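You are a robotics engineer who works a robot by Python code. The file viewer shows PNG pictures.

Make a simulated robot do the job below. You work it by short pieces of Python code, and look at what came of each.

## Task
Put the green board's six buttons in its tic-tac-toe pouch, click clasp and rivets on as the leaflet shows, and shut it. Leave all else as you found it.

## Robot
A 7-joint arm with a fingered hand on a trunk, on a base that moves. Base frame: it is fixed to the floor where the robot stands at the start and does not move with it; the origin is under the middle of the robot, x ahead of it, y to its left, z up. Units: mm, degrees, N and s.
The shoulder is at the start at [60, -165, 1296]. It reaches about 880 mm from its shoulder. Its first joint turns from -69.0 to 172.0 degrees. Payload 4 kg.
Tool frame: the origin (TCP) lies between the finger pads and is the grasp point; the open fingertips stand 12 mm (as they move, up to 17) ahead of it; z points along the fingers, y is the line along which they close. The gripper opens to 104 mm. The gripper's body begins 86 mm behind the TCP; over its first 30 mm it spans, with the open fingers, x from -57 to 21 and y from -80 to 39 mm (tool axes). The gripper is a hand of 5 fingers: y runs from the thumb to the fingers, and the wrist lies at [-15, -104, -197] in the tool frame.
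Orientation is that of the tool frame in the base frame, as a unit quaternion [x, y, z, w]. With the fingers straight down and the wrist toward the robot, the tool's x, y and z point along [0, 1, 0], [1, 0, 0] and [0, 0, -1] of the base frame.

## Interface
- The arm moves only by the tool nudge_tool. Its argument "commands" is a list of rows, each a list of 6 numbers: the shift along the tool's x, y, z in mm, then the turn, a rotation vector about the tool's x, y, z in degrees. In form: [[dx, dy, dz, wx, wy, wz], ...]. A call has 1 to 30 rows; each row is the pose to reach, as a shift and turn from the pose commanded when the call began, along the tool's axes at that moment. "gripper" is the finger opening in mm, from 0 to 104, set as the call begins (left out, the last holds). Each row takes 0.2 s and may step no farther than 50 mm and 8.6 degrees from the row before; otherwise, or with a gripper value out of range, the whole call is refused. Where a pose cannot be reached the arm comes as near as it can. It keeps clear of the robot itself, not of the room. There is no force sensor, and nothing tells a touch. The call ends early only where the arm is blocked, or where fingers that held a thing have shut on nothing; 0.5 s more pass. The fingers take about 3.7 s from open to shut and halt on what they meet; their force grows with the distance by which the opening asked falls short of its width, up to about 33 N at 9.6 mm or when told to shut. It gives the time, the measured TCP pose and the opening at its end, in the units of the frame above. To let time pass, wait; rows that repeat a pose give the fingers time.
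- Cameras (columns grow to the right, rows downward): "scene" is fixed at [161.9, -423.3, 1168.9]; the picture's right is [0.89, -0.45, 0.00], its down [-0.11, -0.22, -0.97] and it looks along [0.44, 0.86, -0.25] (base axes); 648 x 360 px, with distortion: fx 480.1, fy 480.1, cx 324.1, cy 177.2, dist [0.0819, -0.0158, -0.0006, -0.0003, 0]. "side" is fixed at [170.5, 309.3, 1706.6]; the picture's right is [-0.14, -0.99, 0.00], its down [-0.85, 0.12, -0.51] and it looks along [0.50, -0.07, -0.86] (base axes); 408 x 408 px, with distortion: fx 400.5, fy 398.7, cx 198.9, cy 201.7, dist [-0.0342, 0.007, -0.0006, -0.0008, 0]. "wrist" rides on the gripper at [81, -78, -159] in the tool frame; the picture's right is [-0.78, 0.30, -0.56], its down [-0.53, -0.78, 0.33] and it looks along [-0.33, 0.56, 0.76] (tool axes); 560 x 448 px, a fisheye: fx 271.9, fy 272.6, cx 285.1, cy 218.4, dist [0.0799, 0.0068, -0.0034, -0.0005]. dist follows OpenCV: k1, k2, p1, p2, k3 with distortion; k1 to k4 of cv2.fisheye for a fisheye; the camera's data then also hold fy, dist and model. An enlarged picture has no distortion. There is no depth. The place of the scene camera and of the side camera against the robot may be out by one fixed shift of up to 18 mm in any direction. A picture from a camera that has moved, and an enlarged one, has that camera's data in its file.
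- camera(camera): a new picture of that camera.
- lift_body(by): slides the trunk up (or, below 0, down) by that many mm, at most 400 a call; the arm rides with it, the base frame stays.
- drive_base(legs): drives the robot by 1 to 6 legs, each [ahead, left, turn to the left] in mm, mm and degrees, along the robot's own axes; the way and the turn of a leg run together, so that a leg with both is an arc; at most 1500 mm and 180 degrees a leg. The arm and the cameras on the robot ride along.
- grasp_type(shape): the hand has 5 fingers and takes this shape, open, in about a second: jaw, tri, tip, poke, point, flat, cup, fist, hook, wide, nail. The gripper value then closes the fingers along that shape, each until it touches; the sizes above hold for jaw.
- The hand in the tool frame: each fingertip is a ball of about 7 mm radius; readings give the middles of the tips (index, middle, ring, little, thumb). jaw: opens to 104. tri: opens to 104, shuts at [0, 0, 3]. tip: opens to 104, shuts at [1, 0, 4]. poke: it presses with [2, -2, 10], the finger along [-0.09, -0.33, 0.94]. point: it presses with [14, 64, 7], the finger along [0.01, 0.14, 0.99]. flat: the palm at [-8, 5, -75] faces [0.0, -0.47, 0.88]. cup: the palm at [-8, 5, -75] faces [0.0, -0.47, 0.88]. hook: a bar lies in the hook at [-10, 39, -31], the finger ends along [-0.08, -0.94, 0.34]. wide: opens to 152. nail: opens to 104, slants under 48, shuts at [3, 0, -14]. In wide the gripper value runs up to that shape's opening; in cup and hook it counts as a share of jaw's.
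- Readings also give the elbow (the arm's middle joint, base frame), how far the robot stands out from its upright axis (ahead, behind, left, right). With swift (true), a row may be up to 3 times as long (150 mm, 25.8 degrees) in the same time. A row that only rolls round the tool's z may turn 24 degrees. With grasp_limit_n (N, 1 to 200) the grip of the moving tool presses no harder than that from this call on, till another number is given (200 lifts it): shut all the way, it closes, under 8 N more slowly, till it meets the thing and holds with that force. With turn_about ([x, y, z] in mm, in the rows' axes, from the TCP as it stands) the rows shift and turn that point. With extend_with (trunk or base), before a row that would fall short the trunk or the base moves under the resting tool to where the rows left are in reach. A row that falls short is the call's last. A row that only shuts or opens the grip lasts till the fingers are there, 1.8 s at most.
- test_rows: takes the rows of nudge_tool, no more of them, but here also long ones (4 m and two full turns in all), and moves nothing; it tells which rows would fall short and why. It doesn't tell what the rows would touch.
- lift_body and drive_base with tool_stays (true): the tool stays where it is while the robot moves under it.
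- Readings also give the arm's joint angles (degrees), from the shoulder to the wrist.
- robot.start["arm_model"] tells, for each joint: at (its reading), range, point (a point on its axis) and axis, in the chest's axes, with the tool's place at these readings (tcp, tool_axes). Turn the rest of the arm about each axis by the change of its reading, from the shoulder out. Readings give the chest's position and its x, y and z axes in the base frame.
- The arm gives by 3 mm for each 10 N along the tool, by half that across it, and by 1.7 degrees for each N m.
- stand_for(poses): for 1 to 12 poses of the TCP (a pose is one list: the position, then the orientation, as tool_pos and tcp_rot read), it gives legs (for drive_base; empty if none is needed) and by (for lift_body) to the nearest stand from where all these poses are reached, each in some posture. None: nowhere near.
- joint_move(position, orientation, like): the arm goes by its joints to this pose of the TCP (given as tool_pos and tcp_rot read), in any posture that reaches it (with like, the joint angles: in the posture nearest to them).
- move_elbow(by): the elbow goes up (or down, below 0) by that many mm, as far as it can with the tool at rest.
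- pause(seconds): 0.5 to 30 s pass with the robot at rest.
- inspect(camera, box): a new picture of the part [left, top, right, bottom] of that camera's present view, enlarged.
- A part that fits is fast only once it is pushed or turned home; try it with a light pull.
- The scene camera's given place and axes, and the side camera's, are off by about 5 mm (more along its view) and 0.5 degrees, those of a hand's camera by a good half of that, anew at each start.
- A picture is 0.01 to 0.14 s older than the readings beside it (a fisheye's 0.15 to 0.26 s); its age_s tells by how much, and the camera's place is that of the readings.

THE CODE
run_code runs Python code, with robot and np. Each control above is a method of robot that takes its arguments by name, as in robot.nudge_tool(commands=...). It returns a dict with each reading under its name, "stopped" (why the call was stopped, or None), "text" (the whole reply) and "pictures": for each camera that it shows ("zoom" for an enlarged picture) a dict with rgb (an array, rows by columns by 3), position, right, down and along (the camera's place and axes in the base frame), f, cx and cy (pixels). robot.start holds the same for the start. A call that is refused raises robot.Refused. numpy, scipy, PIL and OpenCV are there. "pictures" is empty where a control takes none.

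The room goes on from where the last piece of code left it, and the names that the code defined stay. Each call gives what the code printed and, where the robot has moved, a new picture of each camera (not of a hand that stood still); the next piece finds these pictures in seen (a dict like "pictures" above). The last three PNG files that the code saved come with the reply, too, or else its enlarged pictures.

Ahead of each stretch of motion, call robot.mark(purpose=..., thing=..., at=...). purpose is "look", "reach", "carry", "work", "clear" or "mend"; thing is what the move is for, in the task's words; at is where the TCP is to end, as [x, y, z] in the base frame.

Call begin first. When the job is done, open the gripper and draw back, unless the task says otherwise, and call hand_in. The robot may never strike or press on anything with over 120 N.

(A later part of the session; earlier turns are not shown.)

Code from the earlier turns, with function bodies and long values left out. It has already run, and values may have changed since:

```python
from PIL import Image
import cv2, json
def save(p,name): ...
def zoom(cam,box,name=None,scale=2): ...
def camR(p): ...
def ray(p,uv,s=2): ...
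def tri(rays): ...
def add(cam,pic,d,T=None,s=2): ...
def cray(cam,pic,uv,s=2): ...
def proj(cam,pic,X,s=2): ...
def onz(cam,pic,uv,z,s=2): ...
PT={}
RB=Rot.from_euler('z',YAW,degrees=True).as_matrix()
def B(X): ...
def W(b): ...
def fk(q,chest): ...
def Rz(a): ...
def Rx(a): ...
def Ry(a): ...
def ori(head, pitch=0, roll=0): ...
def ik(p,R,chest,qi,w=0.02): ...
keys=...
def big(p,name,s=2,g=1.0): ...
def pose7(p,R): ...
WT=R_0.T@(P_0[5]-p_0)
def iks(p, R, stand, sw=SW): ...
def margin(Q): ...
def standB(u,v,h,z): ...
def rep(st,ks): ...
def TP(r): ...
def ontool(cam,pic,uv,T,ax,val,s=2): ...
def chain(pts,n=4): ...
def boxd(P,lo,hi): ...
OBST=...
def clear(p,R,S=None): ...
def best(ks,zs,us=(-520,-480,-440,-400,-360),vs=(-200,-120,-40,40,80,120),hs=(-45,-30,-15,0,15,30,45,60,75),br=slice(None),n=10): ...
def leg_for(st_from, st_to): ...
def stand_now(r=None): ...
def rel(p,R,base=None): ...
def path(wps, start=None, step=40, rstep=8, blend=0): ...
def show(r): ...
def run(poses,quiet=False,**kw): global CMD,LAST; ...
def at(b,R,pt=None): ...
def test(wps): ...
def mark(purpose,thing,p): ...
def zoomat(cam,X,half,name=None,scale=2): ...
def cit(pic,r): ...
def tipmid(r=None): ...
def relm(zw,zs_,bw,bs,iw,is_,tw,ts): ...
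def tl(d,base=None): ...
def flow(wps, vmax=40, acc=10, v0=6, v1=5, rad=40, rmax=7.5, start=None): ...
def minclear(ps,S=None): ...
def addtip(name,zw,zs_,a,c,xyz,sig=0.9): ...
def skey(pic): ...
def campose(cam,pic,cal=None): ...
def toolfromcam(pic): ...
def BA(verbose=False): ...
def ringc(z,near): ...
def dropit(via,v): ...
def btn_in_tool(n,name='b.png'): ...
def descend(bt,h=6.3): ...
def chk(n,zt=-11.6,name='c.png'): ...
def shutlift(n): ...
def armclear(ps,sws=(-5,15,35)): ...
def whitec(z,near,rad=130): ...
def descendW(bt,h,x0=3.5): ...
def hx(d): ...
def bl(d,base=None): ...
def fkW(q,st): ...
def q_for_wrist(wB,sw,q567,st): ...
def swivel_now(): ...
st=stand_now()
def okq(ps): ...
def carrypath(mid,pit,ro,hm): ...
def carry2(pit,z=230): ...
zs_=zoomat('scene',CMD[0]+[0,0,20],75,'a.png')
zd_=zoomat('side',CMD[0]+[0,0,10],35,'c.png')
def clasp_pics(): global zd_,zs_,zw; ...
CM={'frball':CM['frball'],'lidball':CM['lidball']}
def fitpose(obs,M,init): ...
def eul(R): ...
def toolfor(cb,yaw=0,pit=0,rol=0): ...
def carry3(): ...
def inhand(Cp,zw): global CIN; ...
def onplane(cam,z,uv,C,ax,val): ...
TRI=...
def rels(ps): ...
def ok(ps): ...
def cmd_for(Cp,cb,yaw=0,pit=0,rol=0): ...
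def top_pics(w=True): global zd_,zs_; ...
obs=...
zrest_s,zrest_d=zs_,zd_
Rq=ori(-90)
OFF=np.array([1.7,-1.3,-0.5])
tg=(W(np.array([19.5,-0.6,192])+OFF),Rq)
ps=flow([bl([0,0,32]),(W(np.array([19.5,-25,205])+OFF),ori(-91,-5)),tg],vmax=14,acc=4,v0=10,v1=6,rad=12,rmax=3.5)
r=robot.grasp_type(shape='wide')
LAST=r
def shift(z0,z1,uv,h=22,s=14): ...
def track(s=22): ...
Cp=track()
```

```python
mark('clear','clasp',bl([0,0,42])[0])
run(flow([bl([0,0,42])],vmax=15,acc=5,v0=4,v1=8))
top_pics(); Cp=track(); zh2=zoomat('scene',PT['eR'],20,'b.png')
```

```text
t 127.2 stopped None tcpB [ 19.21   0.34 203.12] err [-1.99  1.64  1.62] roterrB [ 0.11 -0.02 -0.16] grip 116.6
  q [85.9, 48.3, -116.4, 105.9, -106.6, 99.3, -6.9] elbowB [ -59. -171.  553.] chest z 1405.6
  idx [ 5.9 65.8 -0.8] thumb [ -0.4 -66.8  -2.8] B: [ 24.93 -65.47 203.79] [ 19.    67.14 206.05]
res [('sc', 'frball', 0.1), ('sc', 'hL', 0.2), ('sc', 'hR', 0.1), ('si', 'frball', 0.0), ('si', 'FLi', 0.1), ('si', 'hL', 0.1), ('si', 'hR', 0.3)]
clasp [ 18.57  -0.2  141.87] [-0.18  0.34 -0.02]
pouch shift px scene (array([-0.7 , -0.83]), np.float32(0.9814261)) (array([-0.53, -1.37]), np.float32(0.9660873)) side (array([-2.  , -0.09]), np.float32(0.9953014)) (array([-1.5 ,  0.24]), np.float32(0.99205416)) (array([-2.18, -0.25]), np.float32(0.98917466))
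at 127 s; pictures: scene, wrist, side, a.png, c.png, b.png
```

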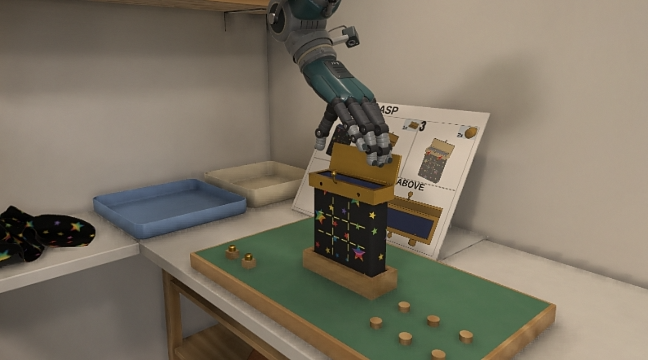

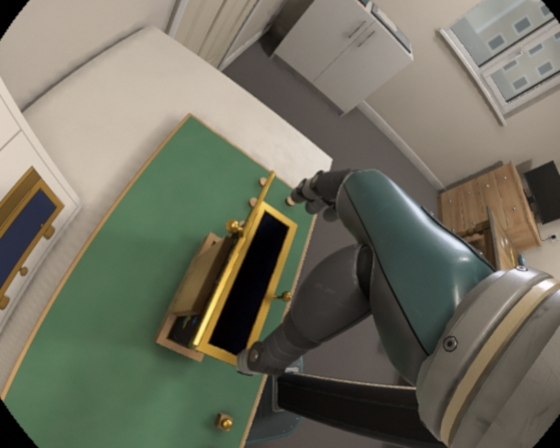

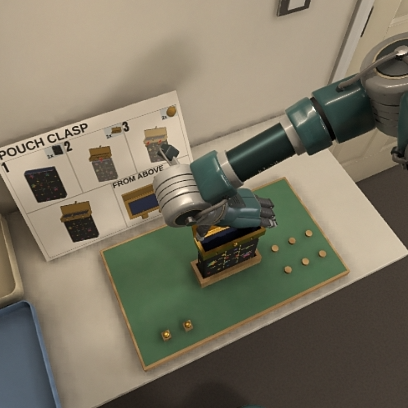

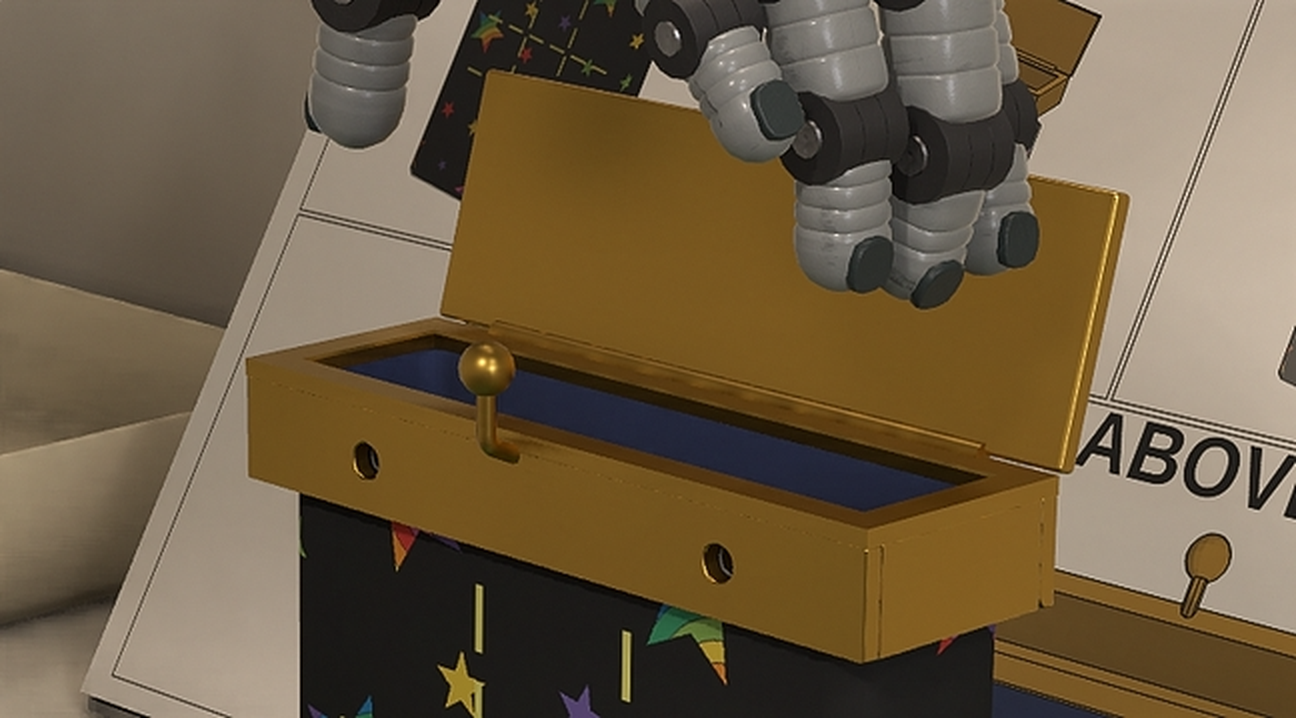

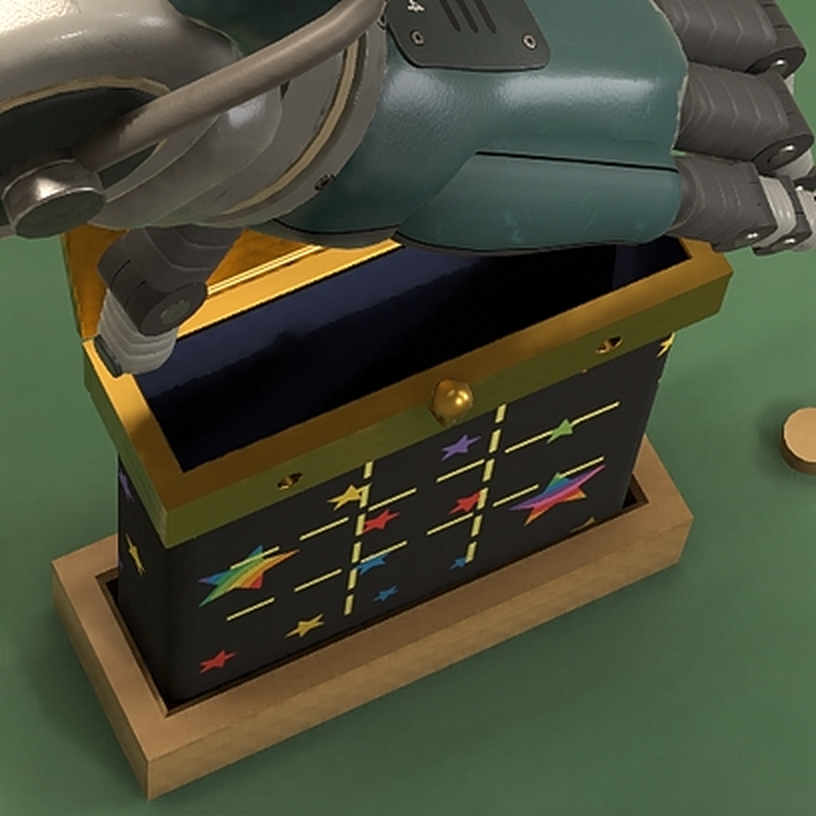

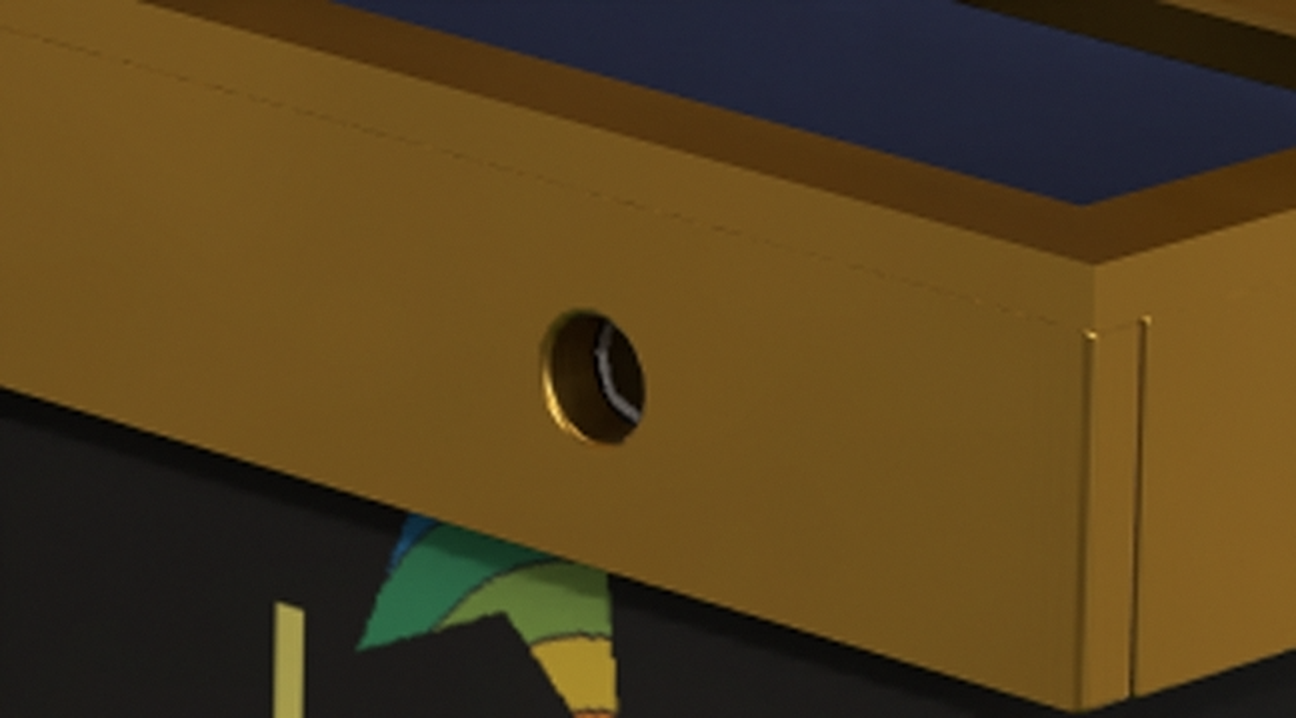

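```python
def ins(phi): # tool z = +u ; phi: 0 y up, 90 y left(+v), -90 y right, 180 y down
    y=np.array([0,np.sin(np.radians(phi)),np.cos(np.radians(phi))]); z=np.array([1.,0,0]); return RB@np.array([np.cross(y,z),y,z]).T
def rep2(b,R,sws=(0,40,80,110)):
    Q,E=iks(W(b),R,st)
    if Q is None: print('far'); return
    m=margin(Q); print('|'.join(''.join('.' if x<0 else str(min(9,int(x/5))) for x in mm) for mm in m),' '.join(str(Q[0][(s+40)//5][4:].round(0).astype(int)) for s in sws))
for h in (-180,-150,-120,-90,-60,-30,0,45,90):
    print('pick',h,end='\t'); rep2([-76,165,23],ori(h))
for phi in (-180,-150,-120,-90,-60,-30,0,45,90,135):
    for v in (40,-40): print('ins',phi,v,end='\t'); rep2([-20,v,151],ins(phi))
```

```text
pick -180	...........00011223344566778875432110|...........00011223344566778875432110 [-161  118   33] [-121  104   52] [-87  82  57] [-61  65  52]
pick -150	...............000112233455666543210.|...............000112233455555543210. [-176  122    7] [-132  113   29] [-96  93  38] [-71  76  36]
pick -120	..0...............001122334455432210.|..0...............001112222222222210. [168 122 -21] [-146  117    5] [-109   99   20] [-84  82  22]
pick -90	..001000..........00011223344443210..|..001000..........00.........000000.. [154 115 -47] [-162  117  -19] [-124  102    2] [-100   84    9]
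pick -60	..01123221110......0111223344432100..|..01123221111000000111121100......... [145 103 -72] [-178  111  -44] [-141  101  -17] [-119   85   -3]
pick -30	.01123344322100........00122332110...|.011233455544433333333334444322100... [143  85 -97] [170  98 -69] [-160   95  -38] [-141   83  -19]
pick 0	.012232222111000...............000...|.012234556778887777777666765432110... [ 152   65 -128] [165  77 -96] [-177   80  -64] [-164   76  -40]
pick 45	.....................................|..011234456777777777777777777543210.. [-167   54  158] [-169   47 -161] [-178   44 -116] [174  45 -81]
pick 90	..0012233445566778776655443210.03.10.|..0112334556788999999999999997653210. [-144   80  104] [-126   59  127] [-114   32  148] [-120   12  176]
ins -180 40	..01223333344433333322211000.........|..01233444444444444444444444442100... [146  48  45] [145  68  79] [157  86 111] [171  93 137]
ins -180 -40	...........0011222233333332222211100.|.....00..124444444444444444444444310. [175  35   6] [152  47  59] [148  65  97] [154  79 121]
ins -150 40	00123445666666544332210........00....|001234456666665443322211111111110.... [124  68  41] [141  93  64] [169 108  95] [-167  108  122]
ins -150 -40	...0123345555555554443322110.........|....012344555555555555443332222220... [129  48  29] [136  75  56] [153  95  84] [172 103 109]
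ins -120 40	0122345565543321100..................|0122333444443321100.................. [107  81  29] [133 109  45] [172 124  76] [-155  120  104]
ins -120 -40	.00123445677765443221100.............|.00123333444555443221100............. [105  64  28] [125  94  42] [155 115  67] [-175  120   95]
ins -90 40	0122344554332110.....................|0122211111111110..................... [89 88 16] [119 116  23] [163 134  51] [-155  132   80]
ins -90 -40	.0122344567654432110.................|.0122222222222222110................. [84 72 20] [110 102  24] [145 126  44] [-177  133   72]
ins -60 40	11223445543321100....................|11100................................ [70 89  3] [101 115   1] [141 137  17] [-173  143   46]
ins -60 -40	001123345566544322100................|00112211000.......................... [60 75 12] [ 90 101   5] [123 127  13] [160 140  36]
ins -30 40	0122334455544322110..................|........00111222110.................. [ 47  85 -10] [ 78 106 -21] [111 130 -19] [148 144  -2]
ins -30 -40	.00112234455665544322110.............|......00.......000011110............. [29 73  8] [ 63  92 -10] [ 93 116 -15] [121 134  -8]
ins 0 40	0011223445566655544322110............|........01234455544322110............ [ 18  75 -18] [ 53  90 -38] [ 83 112 -48] [108 130 -46]
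ins 0 -40	..00011223344566766655443321100......|..00010......001122334443321100...... [-7 74  7] [ 31  79 -18] [ 63  97 -34] [ 86 115 -39]
ins 45 40	....001123345567788889998776654432110|....00112210.....01234567776654432110 [-33  62 -20] [ 12  57 -51] [ 53  72 -77] [ 76  91 -86]
ins 45 -40	.....00011223344566777777778877665443|............0010......012345667665443 [-53  78   0] [-15  63 -23] [ 28  66 -53] [ 55  79 -70]
ins 90 40	......0012234556666666677777777777764|......00122345531...13567777777777764 [-76  51 -21] [-25  25 -54] [  56   35 -119] [  82   58 -130]
ins 90 -40	.......000112334455555555555556678888|.......000111223345420...023556678888 [-86  75 -14] [-55  45 -26] [  8  31 -74] [  54   44 -107]
ins 135 40	.....01123431...0234555554322100.....|.....00...02455555555555555555555320. [-134   30   -1] [162  19  88] [128  42 147] [130  63 168]
ins 135 -40	........0012234555543..3444321100....|........001110....1344444445555555555 [-118   56  -25] [-119   24    1] [134  14 130] [116  36 166]
at 127 s; pictures: none, as the robot has not moved
```

```python
import inspect as _i
for c,n in [('scene','a.png'),('side','b.png'),('wrist','c.png')]:
    p=robot.camera(camera=c)['pictures'][c]
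    im=Image.fromarray(p['rgb']); im.resize((im.width*2,im.height*2),Image.LANCZOS).save(n)
```

```text
at 127 s; pictures: a.png, b.png, c.png
```

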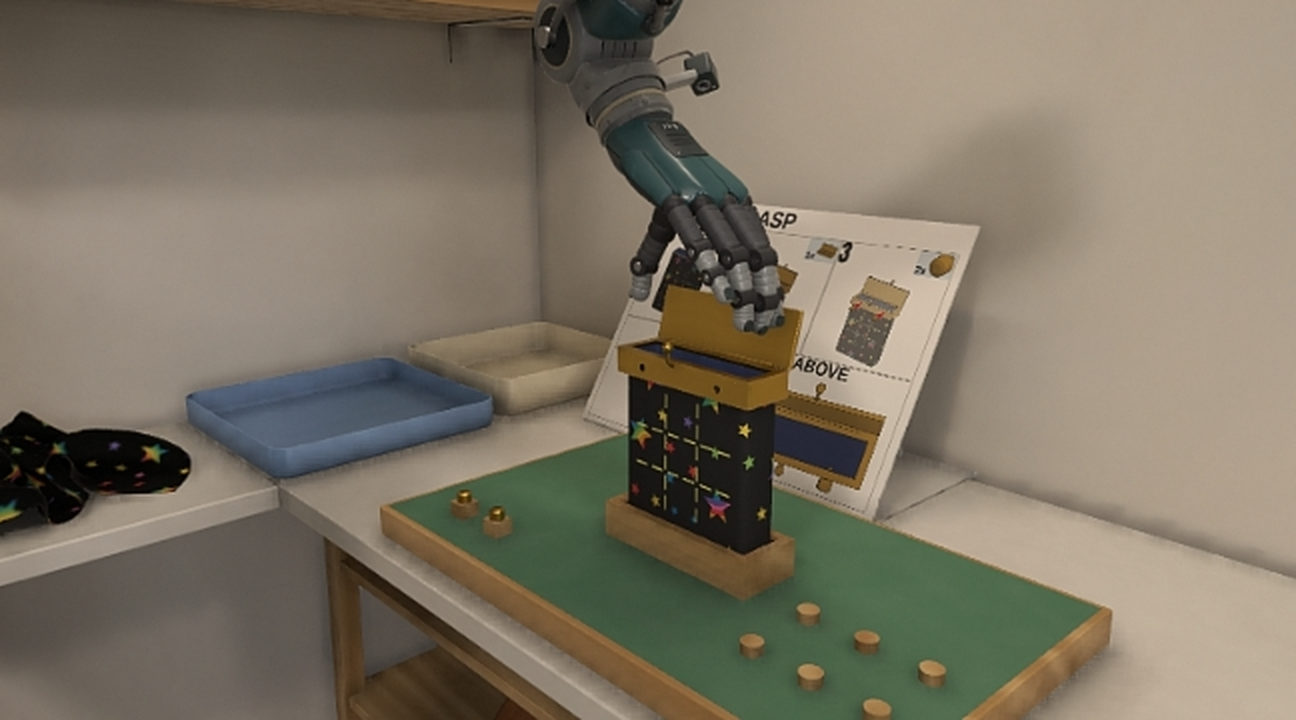

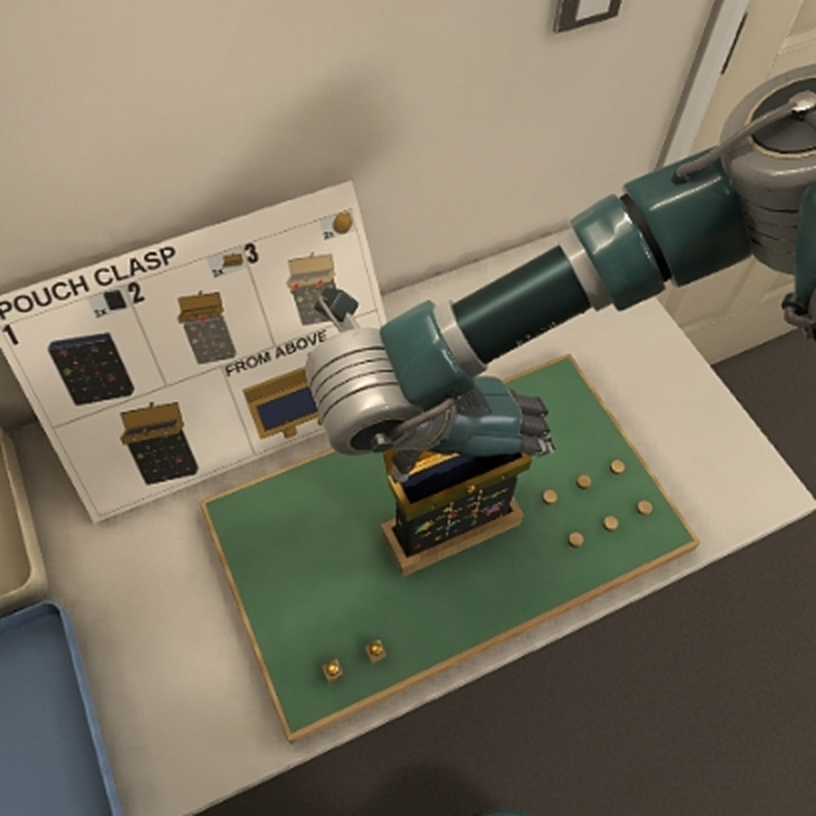

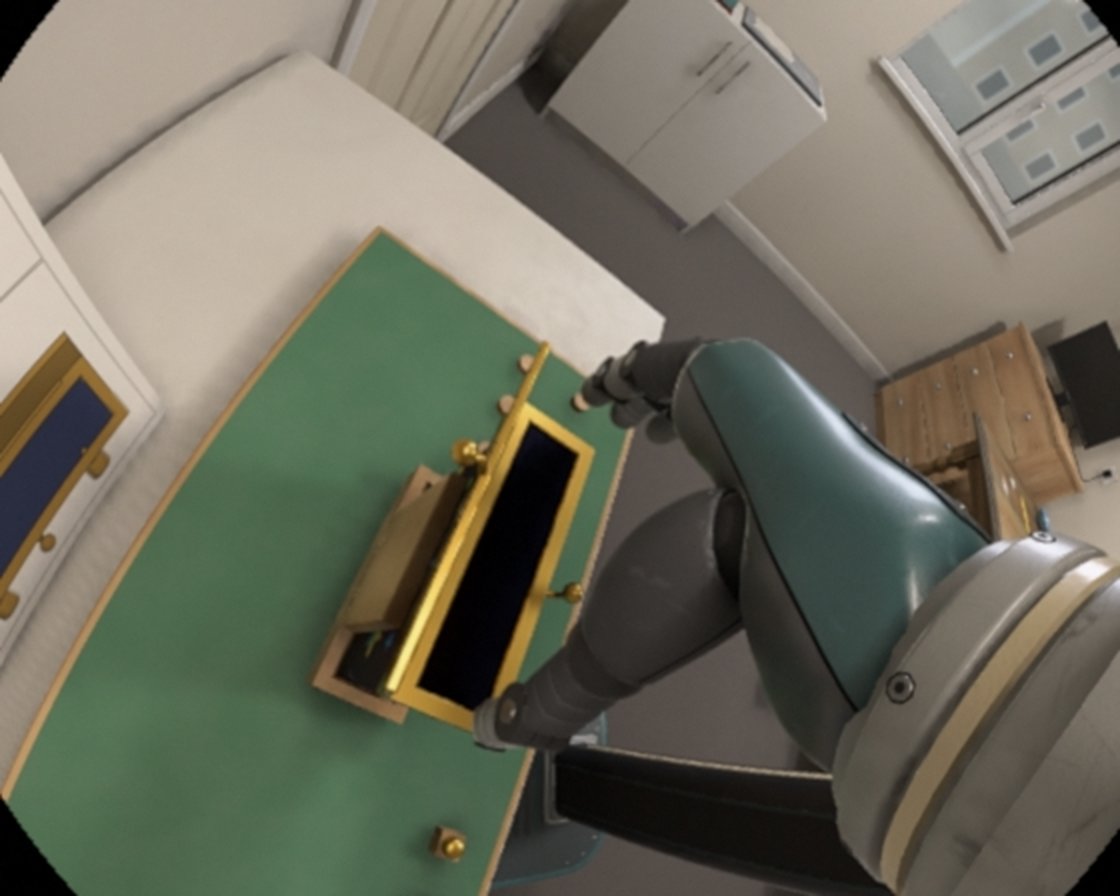

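```python
z1=zoom('scene',[205,232,277,272],'a.png')
z2=zoom('scene',[385,115,497,195],'b.png')
z3=zoom('side',[150,305,205,355],'c.png')
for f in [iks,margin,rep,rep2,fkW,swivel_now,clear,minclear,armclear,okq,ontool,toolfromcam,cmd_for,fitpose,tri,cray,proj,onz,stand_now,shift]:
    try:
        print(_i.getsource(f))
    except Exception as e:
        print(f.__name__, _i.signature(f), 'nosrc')
print(TRI); print(OBST)
```

```text
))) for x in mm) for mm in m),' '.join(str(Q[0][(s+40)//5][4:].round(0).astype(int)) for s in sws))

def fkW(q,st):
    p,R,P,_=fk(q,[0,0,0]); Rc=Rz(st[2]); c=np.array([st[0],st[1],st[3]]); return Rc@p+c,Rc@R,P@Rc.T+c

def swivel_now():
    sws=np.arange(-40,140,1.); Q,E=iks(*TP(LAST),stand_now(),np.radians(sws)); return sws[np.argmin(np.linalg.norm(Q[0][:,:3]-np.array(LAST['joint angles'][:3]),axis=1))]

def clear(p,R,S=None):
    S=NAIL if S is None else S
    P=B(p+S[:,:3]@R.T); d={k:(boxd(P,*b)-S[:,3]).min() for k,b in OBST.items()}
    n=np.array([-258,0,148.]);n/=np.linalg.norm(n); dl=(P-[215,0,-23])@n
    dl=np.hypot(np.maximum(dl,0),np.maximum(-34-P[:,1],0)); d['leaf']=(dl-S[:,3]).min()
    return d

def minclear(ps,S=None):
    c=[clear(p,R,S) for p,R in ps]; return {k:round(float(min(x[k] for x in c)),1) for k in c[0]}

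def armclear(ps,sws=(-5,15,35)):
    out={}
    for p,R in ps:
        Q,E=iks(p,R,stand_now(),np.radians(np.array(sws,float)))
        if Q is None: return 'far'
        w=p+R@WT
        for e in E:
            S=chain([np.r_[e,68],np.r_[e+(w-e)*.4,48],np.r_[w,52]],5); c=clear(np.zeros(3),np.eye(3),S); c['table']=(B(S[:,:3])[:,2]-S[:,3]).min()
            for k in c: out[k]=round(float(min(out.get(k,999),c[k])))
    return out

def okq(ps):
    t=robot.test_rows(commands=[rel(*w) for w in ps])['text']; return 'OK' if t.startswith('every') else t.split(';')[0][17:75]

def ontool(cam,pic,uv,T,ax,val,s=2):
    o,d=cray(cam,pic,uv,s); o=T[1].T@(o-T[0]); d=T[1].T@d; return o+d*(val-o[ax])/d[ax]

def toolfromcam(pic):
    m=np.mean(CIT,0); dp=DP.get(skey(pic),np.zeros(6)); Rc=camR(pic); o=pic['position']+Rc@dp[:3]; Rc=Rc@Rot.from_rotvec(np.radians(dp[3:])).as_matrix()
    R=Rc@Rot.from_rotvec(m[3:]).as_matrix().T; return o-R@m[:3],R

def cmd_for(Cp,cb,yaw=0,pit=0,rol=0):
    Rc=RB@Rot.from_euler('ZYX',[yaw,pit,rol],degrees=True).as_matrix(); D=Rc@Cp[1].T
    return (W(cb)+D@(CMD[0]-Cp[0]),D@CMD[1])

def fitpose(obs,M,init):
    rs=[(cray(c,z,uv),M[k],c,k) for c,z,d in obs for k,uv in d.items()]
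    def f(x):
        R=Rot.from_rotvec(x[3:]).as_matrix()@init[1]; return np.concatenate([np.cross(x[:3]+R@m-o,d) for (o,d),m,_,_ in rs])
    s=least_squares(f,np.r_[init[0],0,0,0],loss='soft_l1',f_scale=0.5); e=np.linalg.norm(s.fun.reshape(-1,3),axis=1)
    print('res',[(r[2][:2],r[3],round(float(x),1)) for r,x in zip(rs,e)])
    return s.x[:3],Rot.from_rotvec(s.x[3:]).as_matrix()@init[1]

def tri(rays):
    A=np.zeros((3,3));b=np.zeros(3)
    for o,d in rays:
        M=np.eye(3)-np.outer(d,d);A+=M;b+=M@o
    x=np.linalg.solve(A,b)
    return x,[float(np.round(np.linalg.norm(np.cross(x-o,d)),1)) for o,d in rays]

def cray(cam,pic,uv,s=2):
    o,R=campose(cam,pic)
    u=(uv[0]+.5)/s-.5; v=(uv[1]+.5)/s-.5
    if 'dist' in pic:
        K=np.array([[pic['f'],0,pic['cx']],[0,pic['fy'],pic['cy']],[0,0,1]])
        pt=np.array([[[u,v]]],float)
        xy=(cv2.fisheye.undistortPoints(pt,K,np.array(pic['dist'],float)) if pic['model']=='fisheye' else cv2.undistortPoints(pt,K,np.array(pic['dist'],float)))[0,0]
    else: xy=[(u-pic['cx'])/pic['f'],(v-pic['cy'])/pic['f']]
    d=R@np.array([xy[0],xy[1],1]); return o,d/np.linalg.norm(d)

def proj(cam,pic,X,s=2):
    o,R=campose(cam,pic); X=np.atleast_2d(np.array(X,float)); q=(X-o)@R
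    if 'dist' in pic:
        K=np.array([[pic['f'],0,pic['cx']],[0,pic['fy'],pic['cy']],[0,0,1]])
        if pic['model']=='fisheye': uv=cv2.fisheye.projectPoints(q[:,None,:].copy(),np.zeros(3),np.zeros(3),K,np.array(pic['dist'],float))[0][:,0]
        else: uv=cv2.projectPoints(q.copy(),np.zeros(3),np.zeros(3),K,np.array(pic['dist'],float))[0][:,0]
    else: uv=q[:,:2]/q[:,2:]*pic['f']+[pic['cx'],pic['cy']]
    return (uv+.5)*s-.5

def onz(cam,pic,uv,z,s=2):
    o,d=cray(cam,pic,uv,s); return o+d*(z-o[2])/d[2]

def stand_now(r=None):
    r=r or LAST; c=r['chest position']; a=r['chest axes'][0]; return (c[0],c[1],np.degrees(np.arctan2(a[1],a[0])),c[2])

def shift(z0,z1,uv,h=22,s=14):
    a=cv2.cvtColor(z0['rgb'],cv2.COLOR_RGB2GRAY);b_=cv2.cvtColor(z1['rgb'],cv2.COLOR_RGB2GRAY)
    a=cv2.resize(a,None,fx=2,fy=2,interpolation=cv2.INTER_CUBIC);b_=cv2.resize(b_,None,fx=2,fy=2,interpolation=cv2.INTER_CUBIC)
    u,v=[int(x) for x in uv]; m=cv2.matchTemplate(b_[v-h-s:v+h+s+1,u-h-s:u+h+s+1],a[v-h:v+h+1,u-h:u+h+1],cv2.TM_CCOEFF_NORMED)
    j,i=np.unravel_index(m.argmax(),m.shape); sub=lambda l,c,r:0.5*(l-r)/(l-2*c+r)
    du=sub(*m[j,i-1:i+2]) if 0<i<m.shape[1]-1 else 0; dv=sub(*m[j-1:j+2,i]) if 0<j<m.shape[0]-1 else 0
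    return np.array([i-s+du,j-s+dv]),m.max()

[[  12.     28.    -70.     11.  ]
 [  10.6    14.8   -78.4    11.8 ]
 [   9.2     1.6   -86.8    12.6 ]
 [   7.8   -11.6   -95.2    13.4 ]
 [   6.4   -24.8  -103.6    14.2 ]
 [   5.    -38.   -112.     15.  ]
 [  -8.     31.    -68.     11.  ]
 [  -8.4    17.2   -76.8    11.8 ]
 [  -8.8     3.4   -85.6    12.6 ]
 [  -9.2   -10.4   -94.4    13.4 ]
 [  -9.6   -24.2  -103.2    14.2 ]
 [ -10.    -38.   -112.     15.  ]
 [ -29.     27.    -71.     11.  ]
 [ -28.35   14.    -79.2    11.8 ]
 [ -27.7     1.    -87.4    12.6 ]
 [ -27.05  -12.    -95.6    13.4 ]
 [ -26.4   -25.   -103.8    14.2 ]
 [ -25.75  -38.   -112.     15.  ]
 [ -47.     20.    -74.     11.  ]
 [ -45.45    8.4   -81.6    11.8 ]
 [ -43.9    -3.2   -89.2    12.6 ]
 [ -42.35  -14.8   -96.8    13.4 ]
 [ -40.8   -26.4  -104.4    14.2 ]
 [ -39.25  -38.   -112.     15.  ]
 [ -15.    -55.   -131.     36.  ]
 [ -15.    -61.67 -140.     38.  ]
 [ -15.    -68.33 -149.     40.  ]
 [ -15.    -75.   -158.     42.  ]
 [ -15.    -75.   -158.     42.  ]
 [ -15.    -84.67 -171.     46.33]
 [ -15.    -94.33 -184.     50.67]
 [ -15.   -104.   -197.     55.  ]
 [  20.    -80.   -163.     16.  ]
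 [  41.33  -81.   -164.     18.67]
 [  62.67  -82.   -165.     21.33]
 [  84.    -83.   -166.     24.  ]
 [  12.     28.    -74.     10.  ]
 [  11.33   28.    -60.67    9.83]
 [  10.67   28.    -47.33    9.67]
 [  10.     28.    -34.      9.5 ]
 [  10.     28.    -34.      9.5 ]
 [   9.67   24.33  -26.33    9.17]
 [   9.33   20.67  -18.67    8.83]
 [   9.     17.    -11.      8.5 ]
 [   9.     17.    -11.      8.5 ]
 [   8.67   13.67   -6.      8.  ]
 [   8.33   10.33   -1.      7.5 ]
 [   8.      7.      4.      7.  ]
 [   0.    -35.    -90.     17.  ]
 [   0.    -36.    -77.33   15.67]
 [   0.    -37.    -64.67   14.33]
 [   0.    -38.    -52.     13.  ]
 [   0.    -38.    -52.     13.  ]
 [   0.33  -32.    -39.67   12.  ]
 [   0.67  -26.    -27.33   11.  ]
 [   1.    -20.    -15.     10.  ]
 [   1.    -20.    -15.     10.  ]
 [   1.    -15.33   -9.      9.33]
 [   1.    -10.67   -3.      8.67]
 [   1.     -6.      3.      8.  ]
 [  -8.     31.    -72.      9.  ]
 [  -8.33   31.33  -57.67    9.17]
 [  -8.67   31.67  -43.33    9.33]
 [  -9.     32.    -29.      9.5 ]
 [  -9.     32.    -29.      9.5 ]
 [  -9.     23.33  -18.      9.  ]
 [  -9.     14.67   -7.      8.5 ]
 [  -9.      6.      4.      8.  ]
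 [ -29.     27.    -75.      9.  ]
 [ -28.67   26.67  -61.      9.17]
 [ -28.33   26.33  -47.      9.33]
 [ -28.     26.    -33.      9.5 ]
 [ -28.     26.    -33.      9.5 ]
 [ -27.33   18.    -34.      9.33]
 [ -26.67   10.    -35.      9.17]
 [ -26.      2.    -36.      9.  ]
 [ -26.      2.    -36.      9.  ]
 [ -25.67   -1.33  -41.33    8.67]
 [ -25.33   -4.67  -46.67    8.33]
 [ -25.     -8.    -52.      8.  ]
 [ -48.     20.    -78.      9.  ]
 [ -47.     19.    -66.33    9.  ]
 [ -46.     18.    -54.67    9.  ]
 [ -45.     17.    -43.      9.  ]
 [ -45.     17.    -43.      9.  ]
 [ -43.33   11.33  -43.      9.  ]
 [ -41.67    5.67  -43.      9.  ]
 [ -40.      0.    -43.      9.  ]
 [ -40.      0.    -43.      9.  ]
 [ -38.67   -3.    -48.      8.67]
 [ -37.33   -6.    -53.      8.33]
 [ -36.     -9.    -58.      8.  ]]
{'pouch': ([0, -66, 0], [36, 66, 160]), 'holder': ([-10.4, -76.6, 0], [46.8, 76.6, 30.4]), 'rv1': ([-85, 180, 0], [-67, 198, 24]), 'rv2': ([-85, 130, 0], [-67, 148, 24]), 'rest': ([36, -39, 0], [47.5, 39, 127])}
at 127 s; pictures: a.png, b.png, c.png
```

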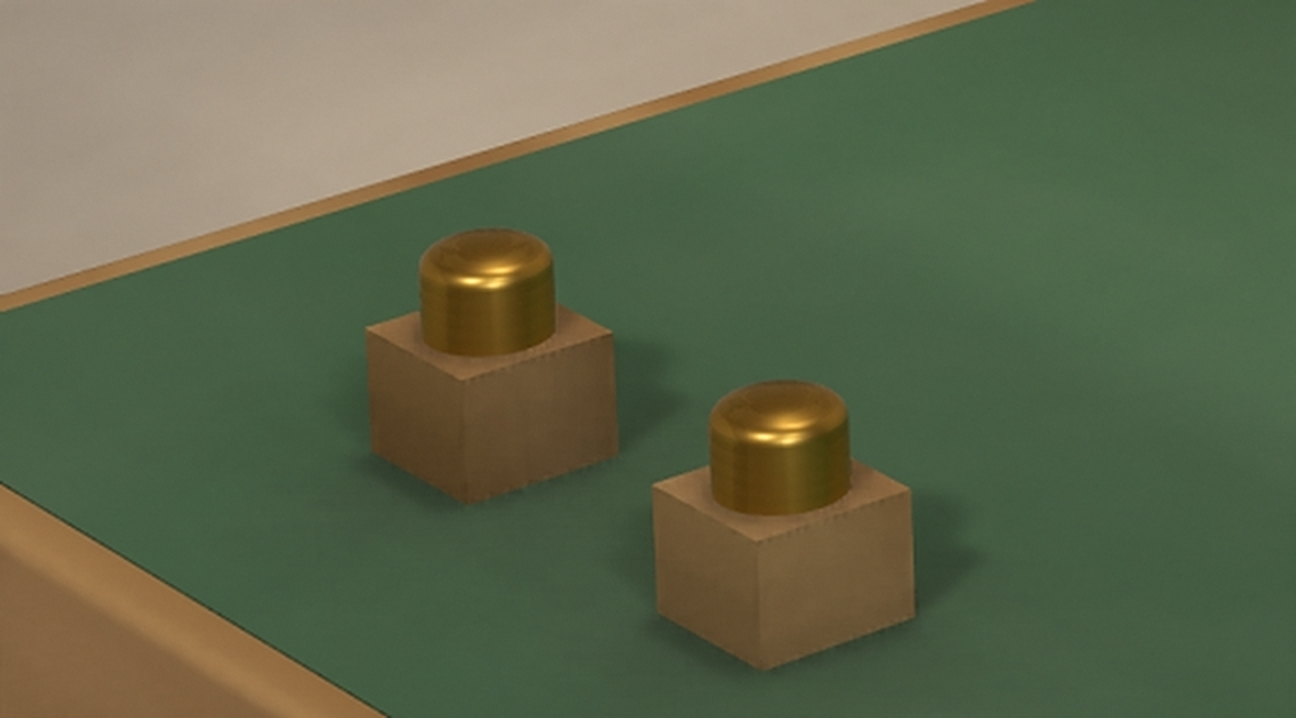

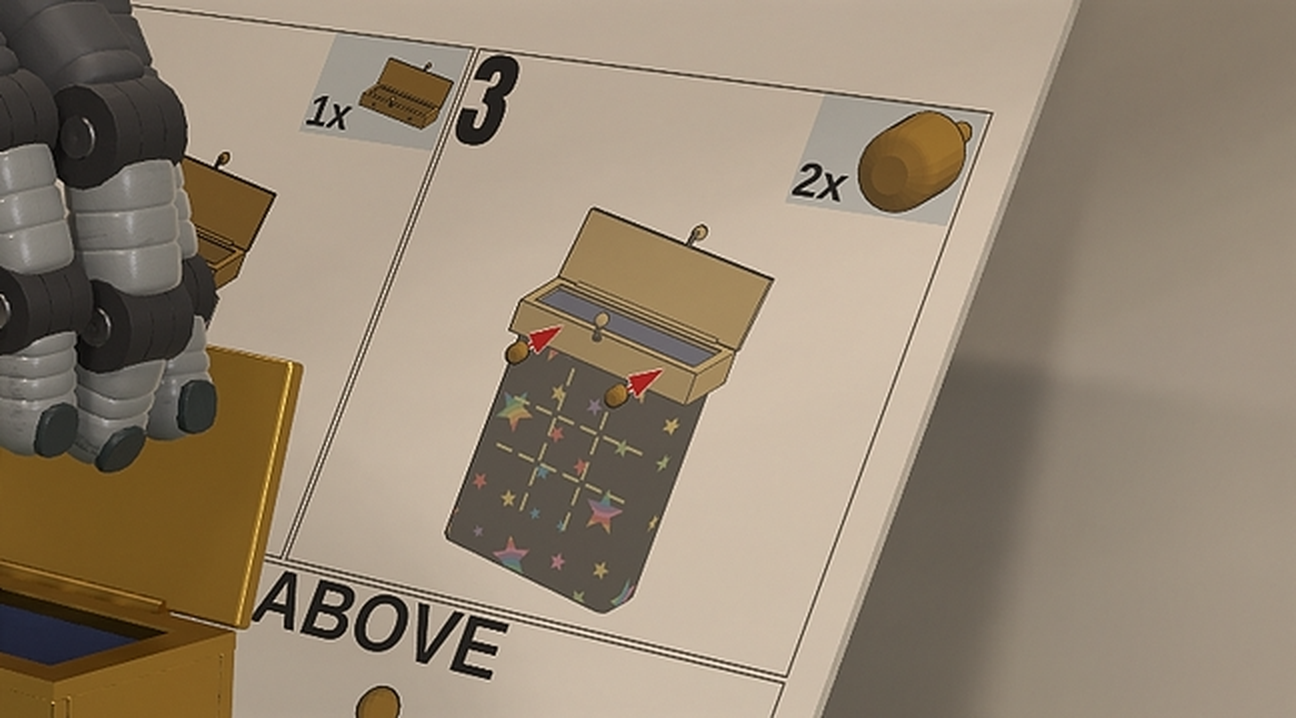

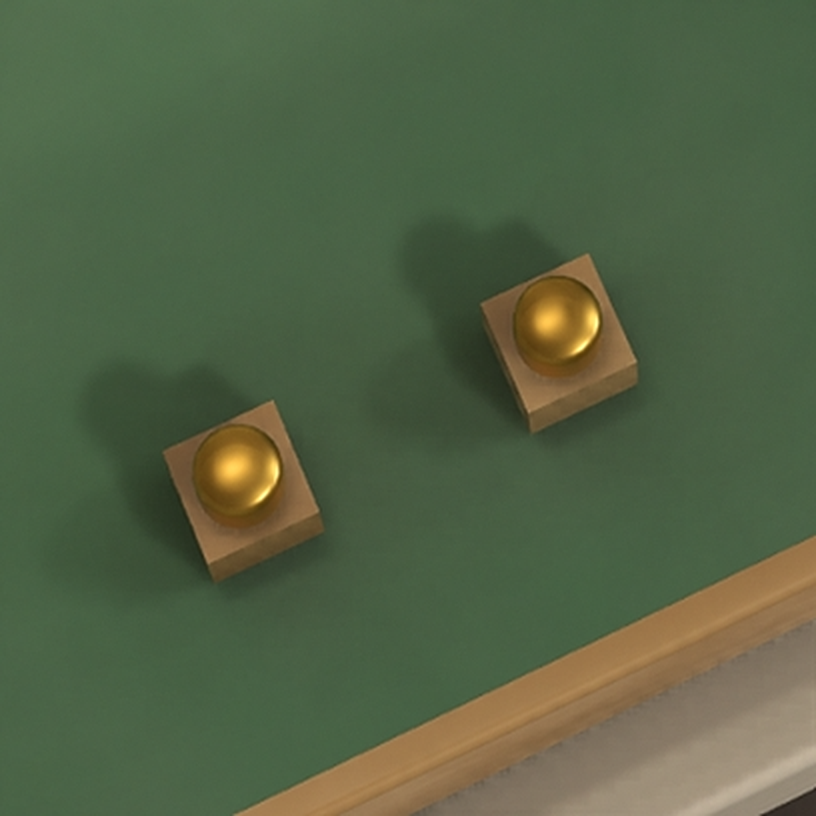

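```python
RV=[np.mean([B(PT[f'b{i}{k}']) for k in('FL','FR','BL','BR')],0) for i in (1,2)]; print(RV)
TRI2=TRI.copy()
for i in range(len(TRI2)):
    x,y,z,r=TRI2[i]
    if z>-30 and abs(x)<12: TRI2[i,1]+=np.sign(y)*5*(z+45)/49
HOLE=[np.array([-3.5,39.8,150.9]),np.array([-3.5,-40.2,150.9])]
camS=campose('scene',robot.start['pictures']['scene'])[0]; camD=campose('side',robot.start['pictures']['side'])[0]
def vis(X,o,S):
    d=(o-X)/np.linalg.norm(o-X); s=np.maximum((S[:,:3]-X)@d,0); return (np.linalg.norm(S[:,:3]-X-s[:,None]*d,axis=1)-S[:,3]).min()
for h in HOLE:
  for phi in range(-180,180,30):
    R=ins(phi); p=W(h+[-24,0,0]); X=W(h+[-3,0,0]); S=np.c_[p+TRI2[:,:3]@R.T,TRI2[:,3]]
    Q,E=iks(p,R,stand_now(),np.radians([20.,50,80,110])); w=p+R@WT
    s=''
    for j,e in enumerate(E):
        A=chain([np.r_[e,68],np.r_[e+(w-e)*.4,48],np.r_[w,52]],5); s+=f' |{vis(X,camS,A):4.0f} {Q[0][j][4:].round(0).astype(int)}'
    print(int(h[1]),phi,'hand',round(vis(X,camS,S),1),round(vis(X,camD,S),1),s)
```

```text
[array([-76.47, 189.5 ,  12.72]), array([-76.33, 139.49,  12.8 ])]
39 -180 hand 6.5 5.8  |  94 [143  58  64] |  -8 [147  74  88] |  61 [156  86 112] |  99 [170  94 137]
39 -150 hand 5.3 5.4  |  63 [131  82  52] |  -7 [147  99  72] |  68 [168 109  96] | 118 [-167  109  123]
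39 -120 hand -1.3 7.9  |  59 [119  97  36] |  -4 [141 115  52] |  60 [172 125  77] | 118 [-154  121  105]
39 -90 hand -2.0 10.9  |  68 [104 103  18] |   1 [129 123  28] |  45 [164 135  52] | 100 [-154  133   82]
39 -60 hand 0.5 8.2  |  80 [ 85 103   0] |   8 [109 122   3] |  25 [142 138  17] |  69 [-172  143   47]
39 -30 hand -4.4 4.3  |  97 [ 63  96 -17] |  17 [ 86 113 -22] |   5 [111 131 -19] |  34 [149 145  -1]
39 0 hand 0.7 5.5  | 128 [ 36  82 -29] |  36 [ 60  95 -42] |  -9 [ 83 113 -48] |  -0 [108 131 -46]
39 30 hand 6.9 4.6  | 124 [  4  65 -34] |  74 [ 34  72 -54] |  -6 [ 60  86 -68] | -21 [ 82 105 -74]
39 60 hand 5.2 3.3  |  83 [-28  51 -33] |  83 [ 12  48 -62] |  11 [ 47  59 -86] | -18 [ 72  78 -98]
39 90 hand 0.6 6.9  |  49 [-59  37 -30] |  49 [ -4  24 -72] |  17 [  54   35 -118] |  -6 [  81   57 -130]
39 120 hand -1.4 11.3  |  53 [-106   21   -6] |  53 [128   6 135] |  15 [106  30 174] |  23 [ 112   55 -174]
39 150 hand 1.9 8.5  |  91 [169  29  58] |  28 [145  40 102] |  37 [140  57 131] |  63 [143  73 154]
-40 -180 hand 5.2 6.3  | 117 [161  38  35] |  79 [148  50  70] |  37 [147  65  97] |  83 [153  79 121]
-40 -150 hand 5.4 5.4  | 148 [130  62  43] |  26 [139  81  63] |  51 [152  96  84] |  99 [171 104 110]
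-40 -120 hand -1.5 7.4  | 118 [114  80  34] |  15 [131 101  47] |  48 [154 116  68] | 102 [-175  120   96]
-40 -90 hand -3.7 10.4  | 119 [97 88 20] |  23 [117 110  27] |  34 [145 127  44] |  82 [-176  133   73]
-40 -60 hand 0.6 9.2  | 139 [75 88  7] |  43 [ 97 108   6] |  19 [123 128  14] |  52 [161 141  36]
-40 -30 hand -5.8 5.0  | 167 [47 81 -2] |  79 [ 70  98 -12] |  16 [ 93 116 -15] |  20 [120 135  -8]
-40 0 hand -0.8 5.0  | 150 [11 75 -5] | 127 [ 39  82 -22] |  41 [ 62  97 -34] |   5 [ 85 115 -39]
-40 30 hand 5.7 5.6  | 119 [-22  71  -7] | 117 [  8  69 -28] |  72 [ 36  76 -47] |   7 [ 61  91 -60]
-40 60 hand 4.9 3.3  |  76 [-50  68 -12] |  76 [-19  55 -32] |  68 [ 17  55 -58] |  12 [ 48  67 -79]
-40 90 hand 0.0 6.2  |  36 [-73  61 -17] |  36 [-44  40 -33] |  36 [  6  32 -72] |  14 [  52   44 -106]
-40 120 hand -2.9 10.7  |  36 [-98  49 -20] |  36 [-83  23 -19] |  36 [  36    7 -123] |  28 [  88   31 -161]
-40 150 hand 0.4 9.2  |  74 [-138   34   -5] |  74 [-172   22   48] |  50 [144  29 111] |  58 [132  48 143]
at 127 s; pictures: none, as the robot has not moved
```

```python
G_=dict(globals())
for k,v in G_.items():
    if isinstance(v,tuple) and len(v)==2 and isinstance(v[0],np.ndarray) and v[0].shape==(3,) and isinstance(v[1],np.ndarray) and v[1].shape==(3,3):
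        print(k,B(v[0]).round(1),(RB.T@v[1][:,1]).round(2))
    if isinstance(v,dict) and 'fingertips' in v: print(k,v['clock'],v.get('shape'),v['grip_width'],v['fingertips'],B(np.array(v['tool_pos'])).round(1))
print([k for k in G_ if not k.startswith('_')])
```

```text
T0 [-229.3   38.9  133.8] [ 0.96 -0.29  0.  ]
LAST 127.2 wide 116.6 [[5.9, 65.8, -0.8], [-10.7, 67.1, -0.1], [-26.0, 66.4, -4.6], [-42.8, 64.1, -23.6], [-0.4, -66.8, -2.8]] [ 19.2   0.3 203.1]
T [ 46.3 233.2  24.3] [ 0.97 -0.26  0.  ]
CMD [ 21.2  -1.3 201.5] [-0. -1.  0.]
dr [ 15.3 -12.2 162. ] [ 0.57 -0.82  0.  ]
up [-74.6 -23.1 170.8] [ 0.71 -0.71  0.  ]
tg [ 21.2  -1.9 191.5] [ 0. -1.  0.]
L1_ 9.1 nail 31.1 [[2.1, 23.5, -14.5], [-8.3, -4.3, -46.9], [-24.8, -7.5, -54.6], [-36.9, -9.1, -60.9], [1.0, -24.8, -15.0]] [ 46.3 233.2  24.3]
Tg [ 49.3 238.1  -7.1] [ 0.97 -0.26  0.  ]
Tc [114.9 -87.8  19.3] [-0.04  1.    0.  ]
T4 [ 62.3 321.6 -23.8] [ 0.97 -0.26  0.  ]
T7 [ 11.6  13.3 161.4] [ 0.57 -0.82  0.  ]
pre [ 118.  -154.   170.1] [-0.04  1.    0.  ]
TW [ 116.9 -153.7  169.8] [-0.04  1.    0.  ]
Cp [ 18.6  -0.2 141.9] [ 0.  1. -0.]
CIN [-557.8 -111.4 -835.7] [-0.35 -0.87 -0.33]
['robot', 'np', 'seen', 'Image', 'cv2', 'json', 'save', 'k', 'v', 'r', 'z1', 'z2', 'z3', 'zoom', 'za', 'zb', 'zc', 'zd', 'ze', 'zf', 'zg', 'zh', 'zi', 'Rot', 'least_squares', 'camR', 'ray', 'tri', 'OBS', 'T0', 'add', 'n', 'rs', 'zj', 'zk', 'zl', 'zm', 'zn', 'zo', 'KNOWN', 'ft', 'LEVEL', 'VERT', 'CAL', 'campose', 'cray', 'proj', 'onz', 'PT', 'BA', 'YAW', 'RB', 'B', 'W', 'ZB', 'uv', 'a', 'b', 'z', 'rv1', 'rv2', 'h', 'AM', 'q0', 'QR', 'AP', 'AX', 'fk', 'CH0', 'Rz', 'Rx', 'Ry', 'RD', 'ori', 'ik', 'keys', 'dz', 'R', 'q', 'e', 'P', 'w0', 's0', 'd0', 'big', 'pose7', 'ZT', 'p_0', 'R_0', 'P_0', 'A_0', 'warnings', 'WT', 'SH', 'UA', 'FA', 'L1',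 'L2', 'A1', 'A2', 'SW', 'iks', 'margin', 'Q', 'E', 'standB', 'rep', 'ks', 'res', 'u', 'st', 'ms', 'LAST', 'zp', 'zq', 'zr', 'TP', 'ontool', 'T', 'x', 'chain', 'BODY', 'NAIL', 'boxd', 'OBST', 'clear', 'TIPM', 'roll', 'row', 'p', 'best', 's', 'o', 'd', 'ob', 'db', 'sh', 'leg_for', 'ST1', 'leg', 'Slerp', 'CMD', 'stand_now', 'rel', 'path', 'show', 'run', 'test', 'at', 'R1', 'GR', 'hd', 'dr', 'up', 'mark', 'tg', 'zoomat', 'za1', 'zb1', 'L1_', 'tips', 'zc1', 'zd1', 'CIT', 'cit', 'za2', 'zb2', 'DROPR', 'tipmid', 'toolfromcam', 'Tg', 'bt', 'b_', 'za3', 'zb3', 'za4', 'zs', 'zb4', 'Tc', 'xb', 'xi', 'xt', 'corr', 'zb5', 'za6', 'zb6', 'relm', 'c', 'tl', 'za7', 'zb7', 'time', 'whitec', 'zb8', 'flow', 'minclear', 'BTN', 'ps', 'zc7', 'zcl', 'TOOLPT', 'addtip', 'DP', 'skey', 'T4', 'T7', 'hs', 'btn_in_tool', 'zw', 'zs_', 'descend', 'zw2', 'ringc', 'dropit', 'chk', 'shutlift', 'armclear', 't', 'zlf', 'ro', 'ok', 'descendW', 'hx', 'tp', 'zp1', 'zp2', 'zp3', 'pj', 'bl', 'zp4', 'zcl2', 'fkW', 'Q2', 'CC', 'qa', 'pre', 'qb', 'f', 'q_for_wrist', 'swivel_now', 'wa', 'wb', 'wm', 'JP', 'w', 'sw', 'carry', 'wp', 'zd_', 'zW', 'zWs', 'zWd', 'nm', 'TW', 'zWc', 'Rp', 'Rq', 'pk', 'mid', 'okq', 'carrypath', 't0', 'pit', 'hm', 'Rp_', 'Rq_', 'carry2', 'clasp_pics', 'c0', 'Rm', 'CM', 'L2_', 'W2_', 'H_', 'sx', 'sy', 'fitpose', 'eul', 'Cp', 'CIN', 'toolfor', 'carry3', 'inhand', 'onplane', 'TRI', 'cl', 'wps', 'rels', 'cmd_for', 'obs', 'top_pics', 'zrest_s', 'zrest_d', 'zh1', 'name', 'pz', 'OFF', 'shift', 'track', 'zh2', 'ins', 'rep2', 'phi', 'im', 'RV', 'TRI2', 'i', 'y', 'HOLE', 'camS', 'camD', 'vis', 'X', 'S', 'j', 'A']
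at 127 s; pictures: none, as the robot has not moved
```

```python
OFF=np.array(OFF)
g=(W(np.array([18.5,0.3,146.])+OFF),ori(-90))
ps=flow([g],vmax=7,acc=2,v0=4,v1=3); print(len(ps),ok(ps))
mark('reach','clasp (light pull check)',g[0]); run(ps,gripper=152)
mark('work','clasp (light pull check)',bl([0,0,4],g)[0])
r=run([g],gripper=125,grasp_limit_n=9); print(r['fingertips'])
top_pics(); C0=track(); zg0=(zs_,zd_)
```

```text
10 True
t 129.6 stopped None tcpB [ 18.83  -0.59 146.92] err [-1.37  0.41  1.42] roterrB [ 0.36  0.06 -0.16] grip 151.9
  q [79.6, 45.3, -117.7, 100.1, -110.3, 93.7, -6.4] elbowB [ -53. -157.  525.] chest z 1405.6
  idx [  7.4  82.4 -15. ] thumb [ -0.1 -84.1 -15.4] B: [ 26.01 -83.1  161.39] [ 18.99  83.42 162.84]
t 130.8 stopped None tcpB [ 19.04  -0.23 147.32] err [-1.16  0.77  1.82] roterrB [ 0.68 -0.1  -0.16] grip 147.6
  q [79.6, 45.4, -117.7, 100.2, -110.3, 93.6, -6.5] elbowB [ -57. -156.  525.] chest z 1406.0
  idx [ 5.5 77.  -9.4] thumb [  0.3 -81.8 -14.1] B: [ 24.31 -77.35 155.81] [ 19.55  81.39 162.39]
[[5.5, 77.0, -9.4], [-11.2, 77.5, -8.8], [-28.1, 73.8, -9.5], [-43.7, 70.4, -29.0], [0.3, -81.8, -14.1]]
res [('sc', 'frball', 0.1), ('sc', 'hL', 0.2), ('sc', 'hR', 0.0), ('si', 'frball', 0.1), ('si', 'FLi', 0.2), ('si', 'hL', 0.2)]
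clasp [ 18.58  -0.26 141.95] [-0.22  0.16 -0.14]
pouch shift px scene (array([-0.98, -0.76]), np.float32(0.9874097)) (array([-0.84, -1.12]), np.float32(0.98312736)) side (array([-1.89,  0.01]), np.float32(0.9970222)) (array([-1.54,  0.25]), np.float32(0.9926019)) (array([-2.03, -0.08]), np.float32(0.9966869))
at 131 s; pictures: scene, wrist, side, a.png, c.png
```

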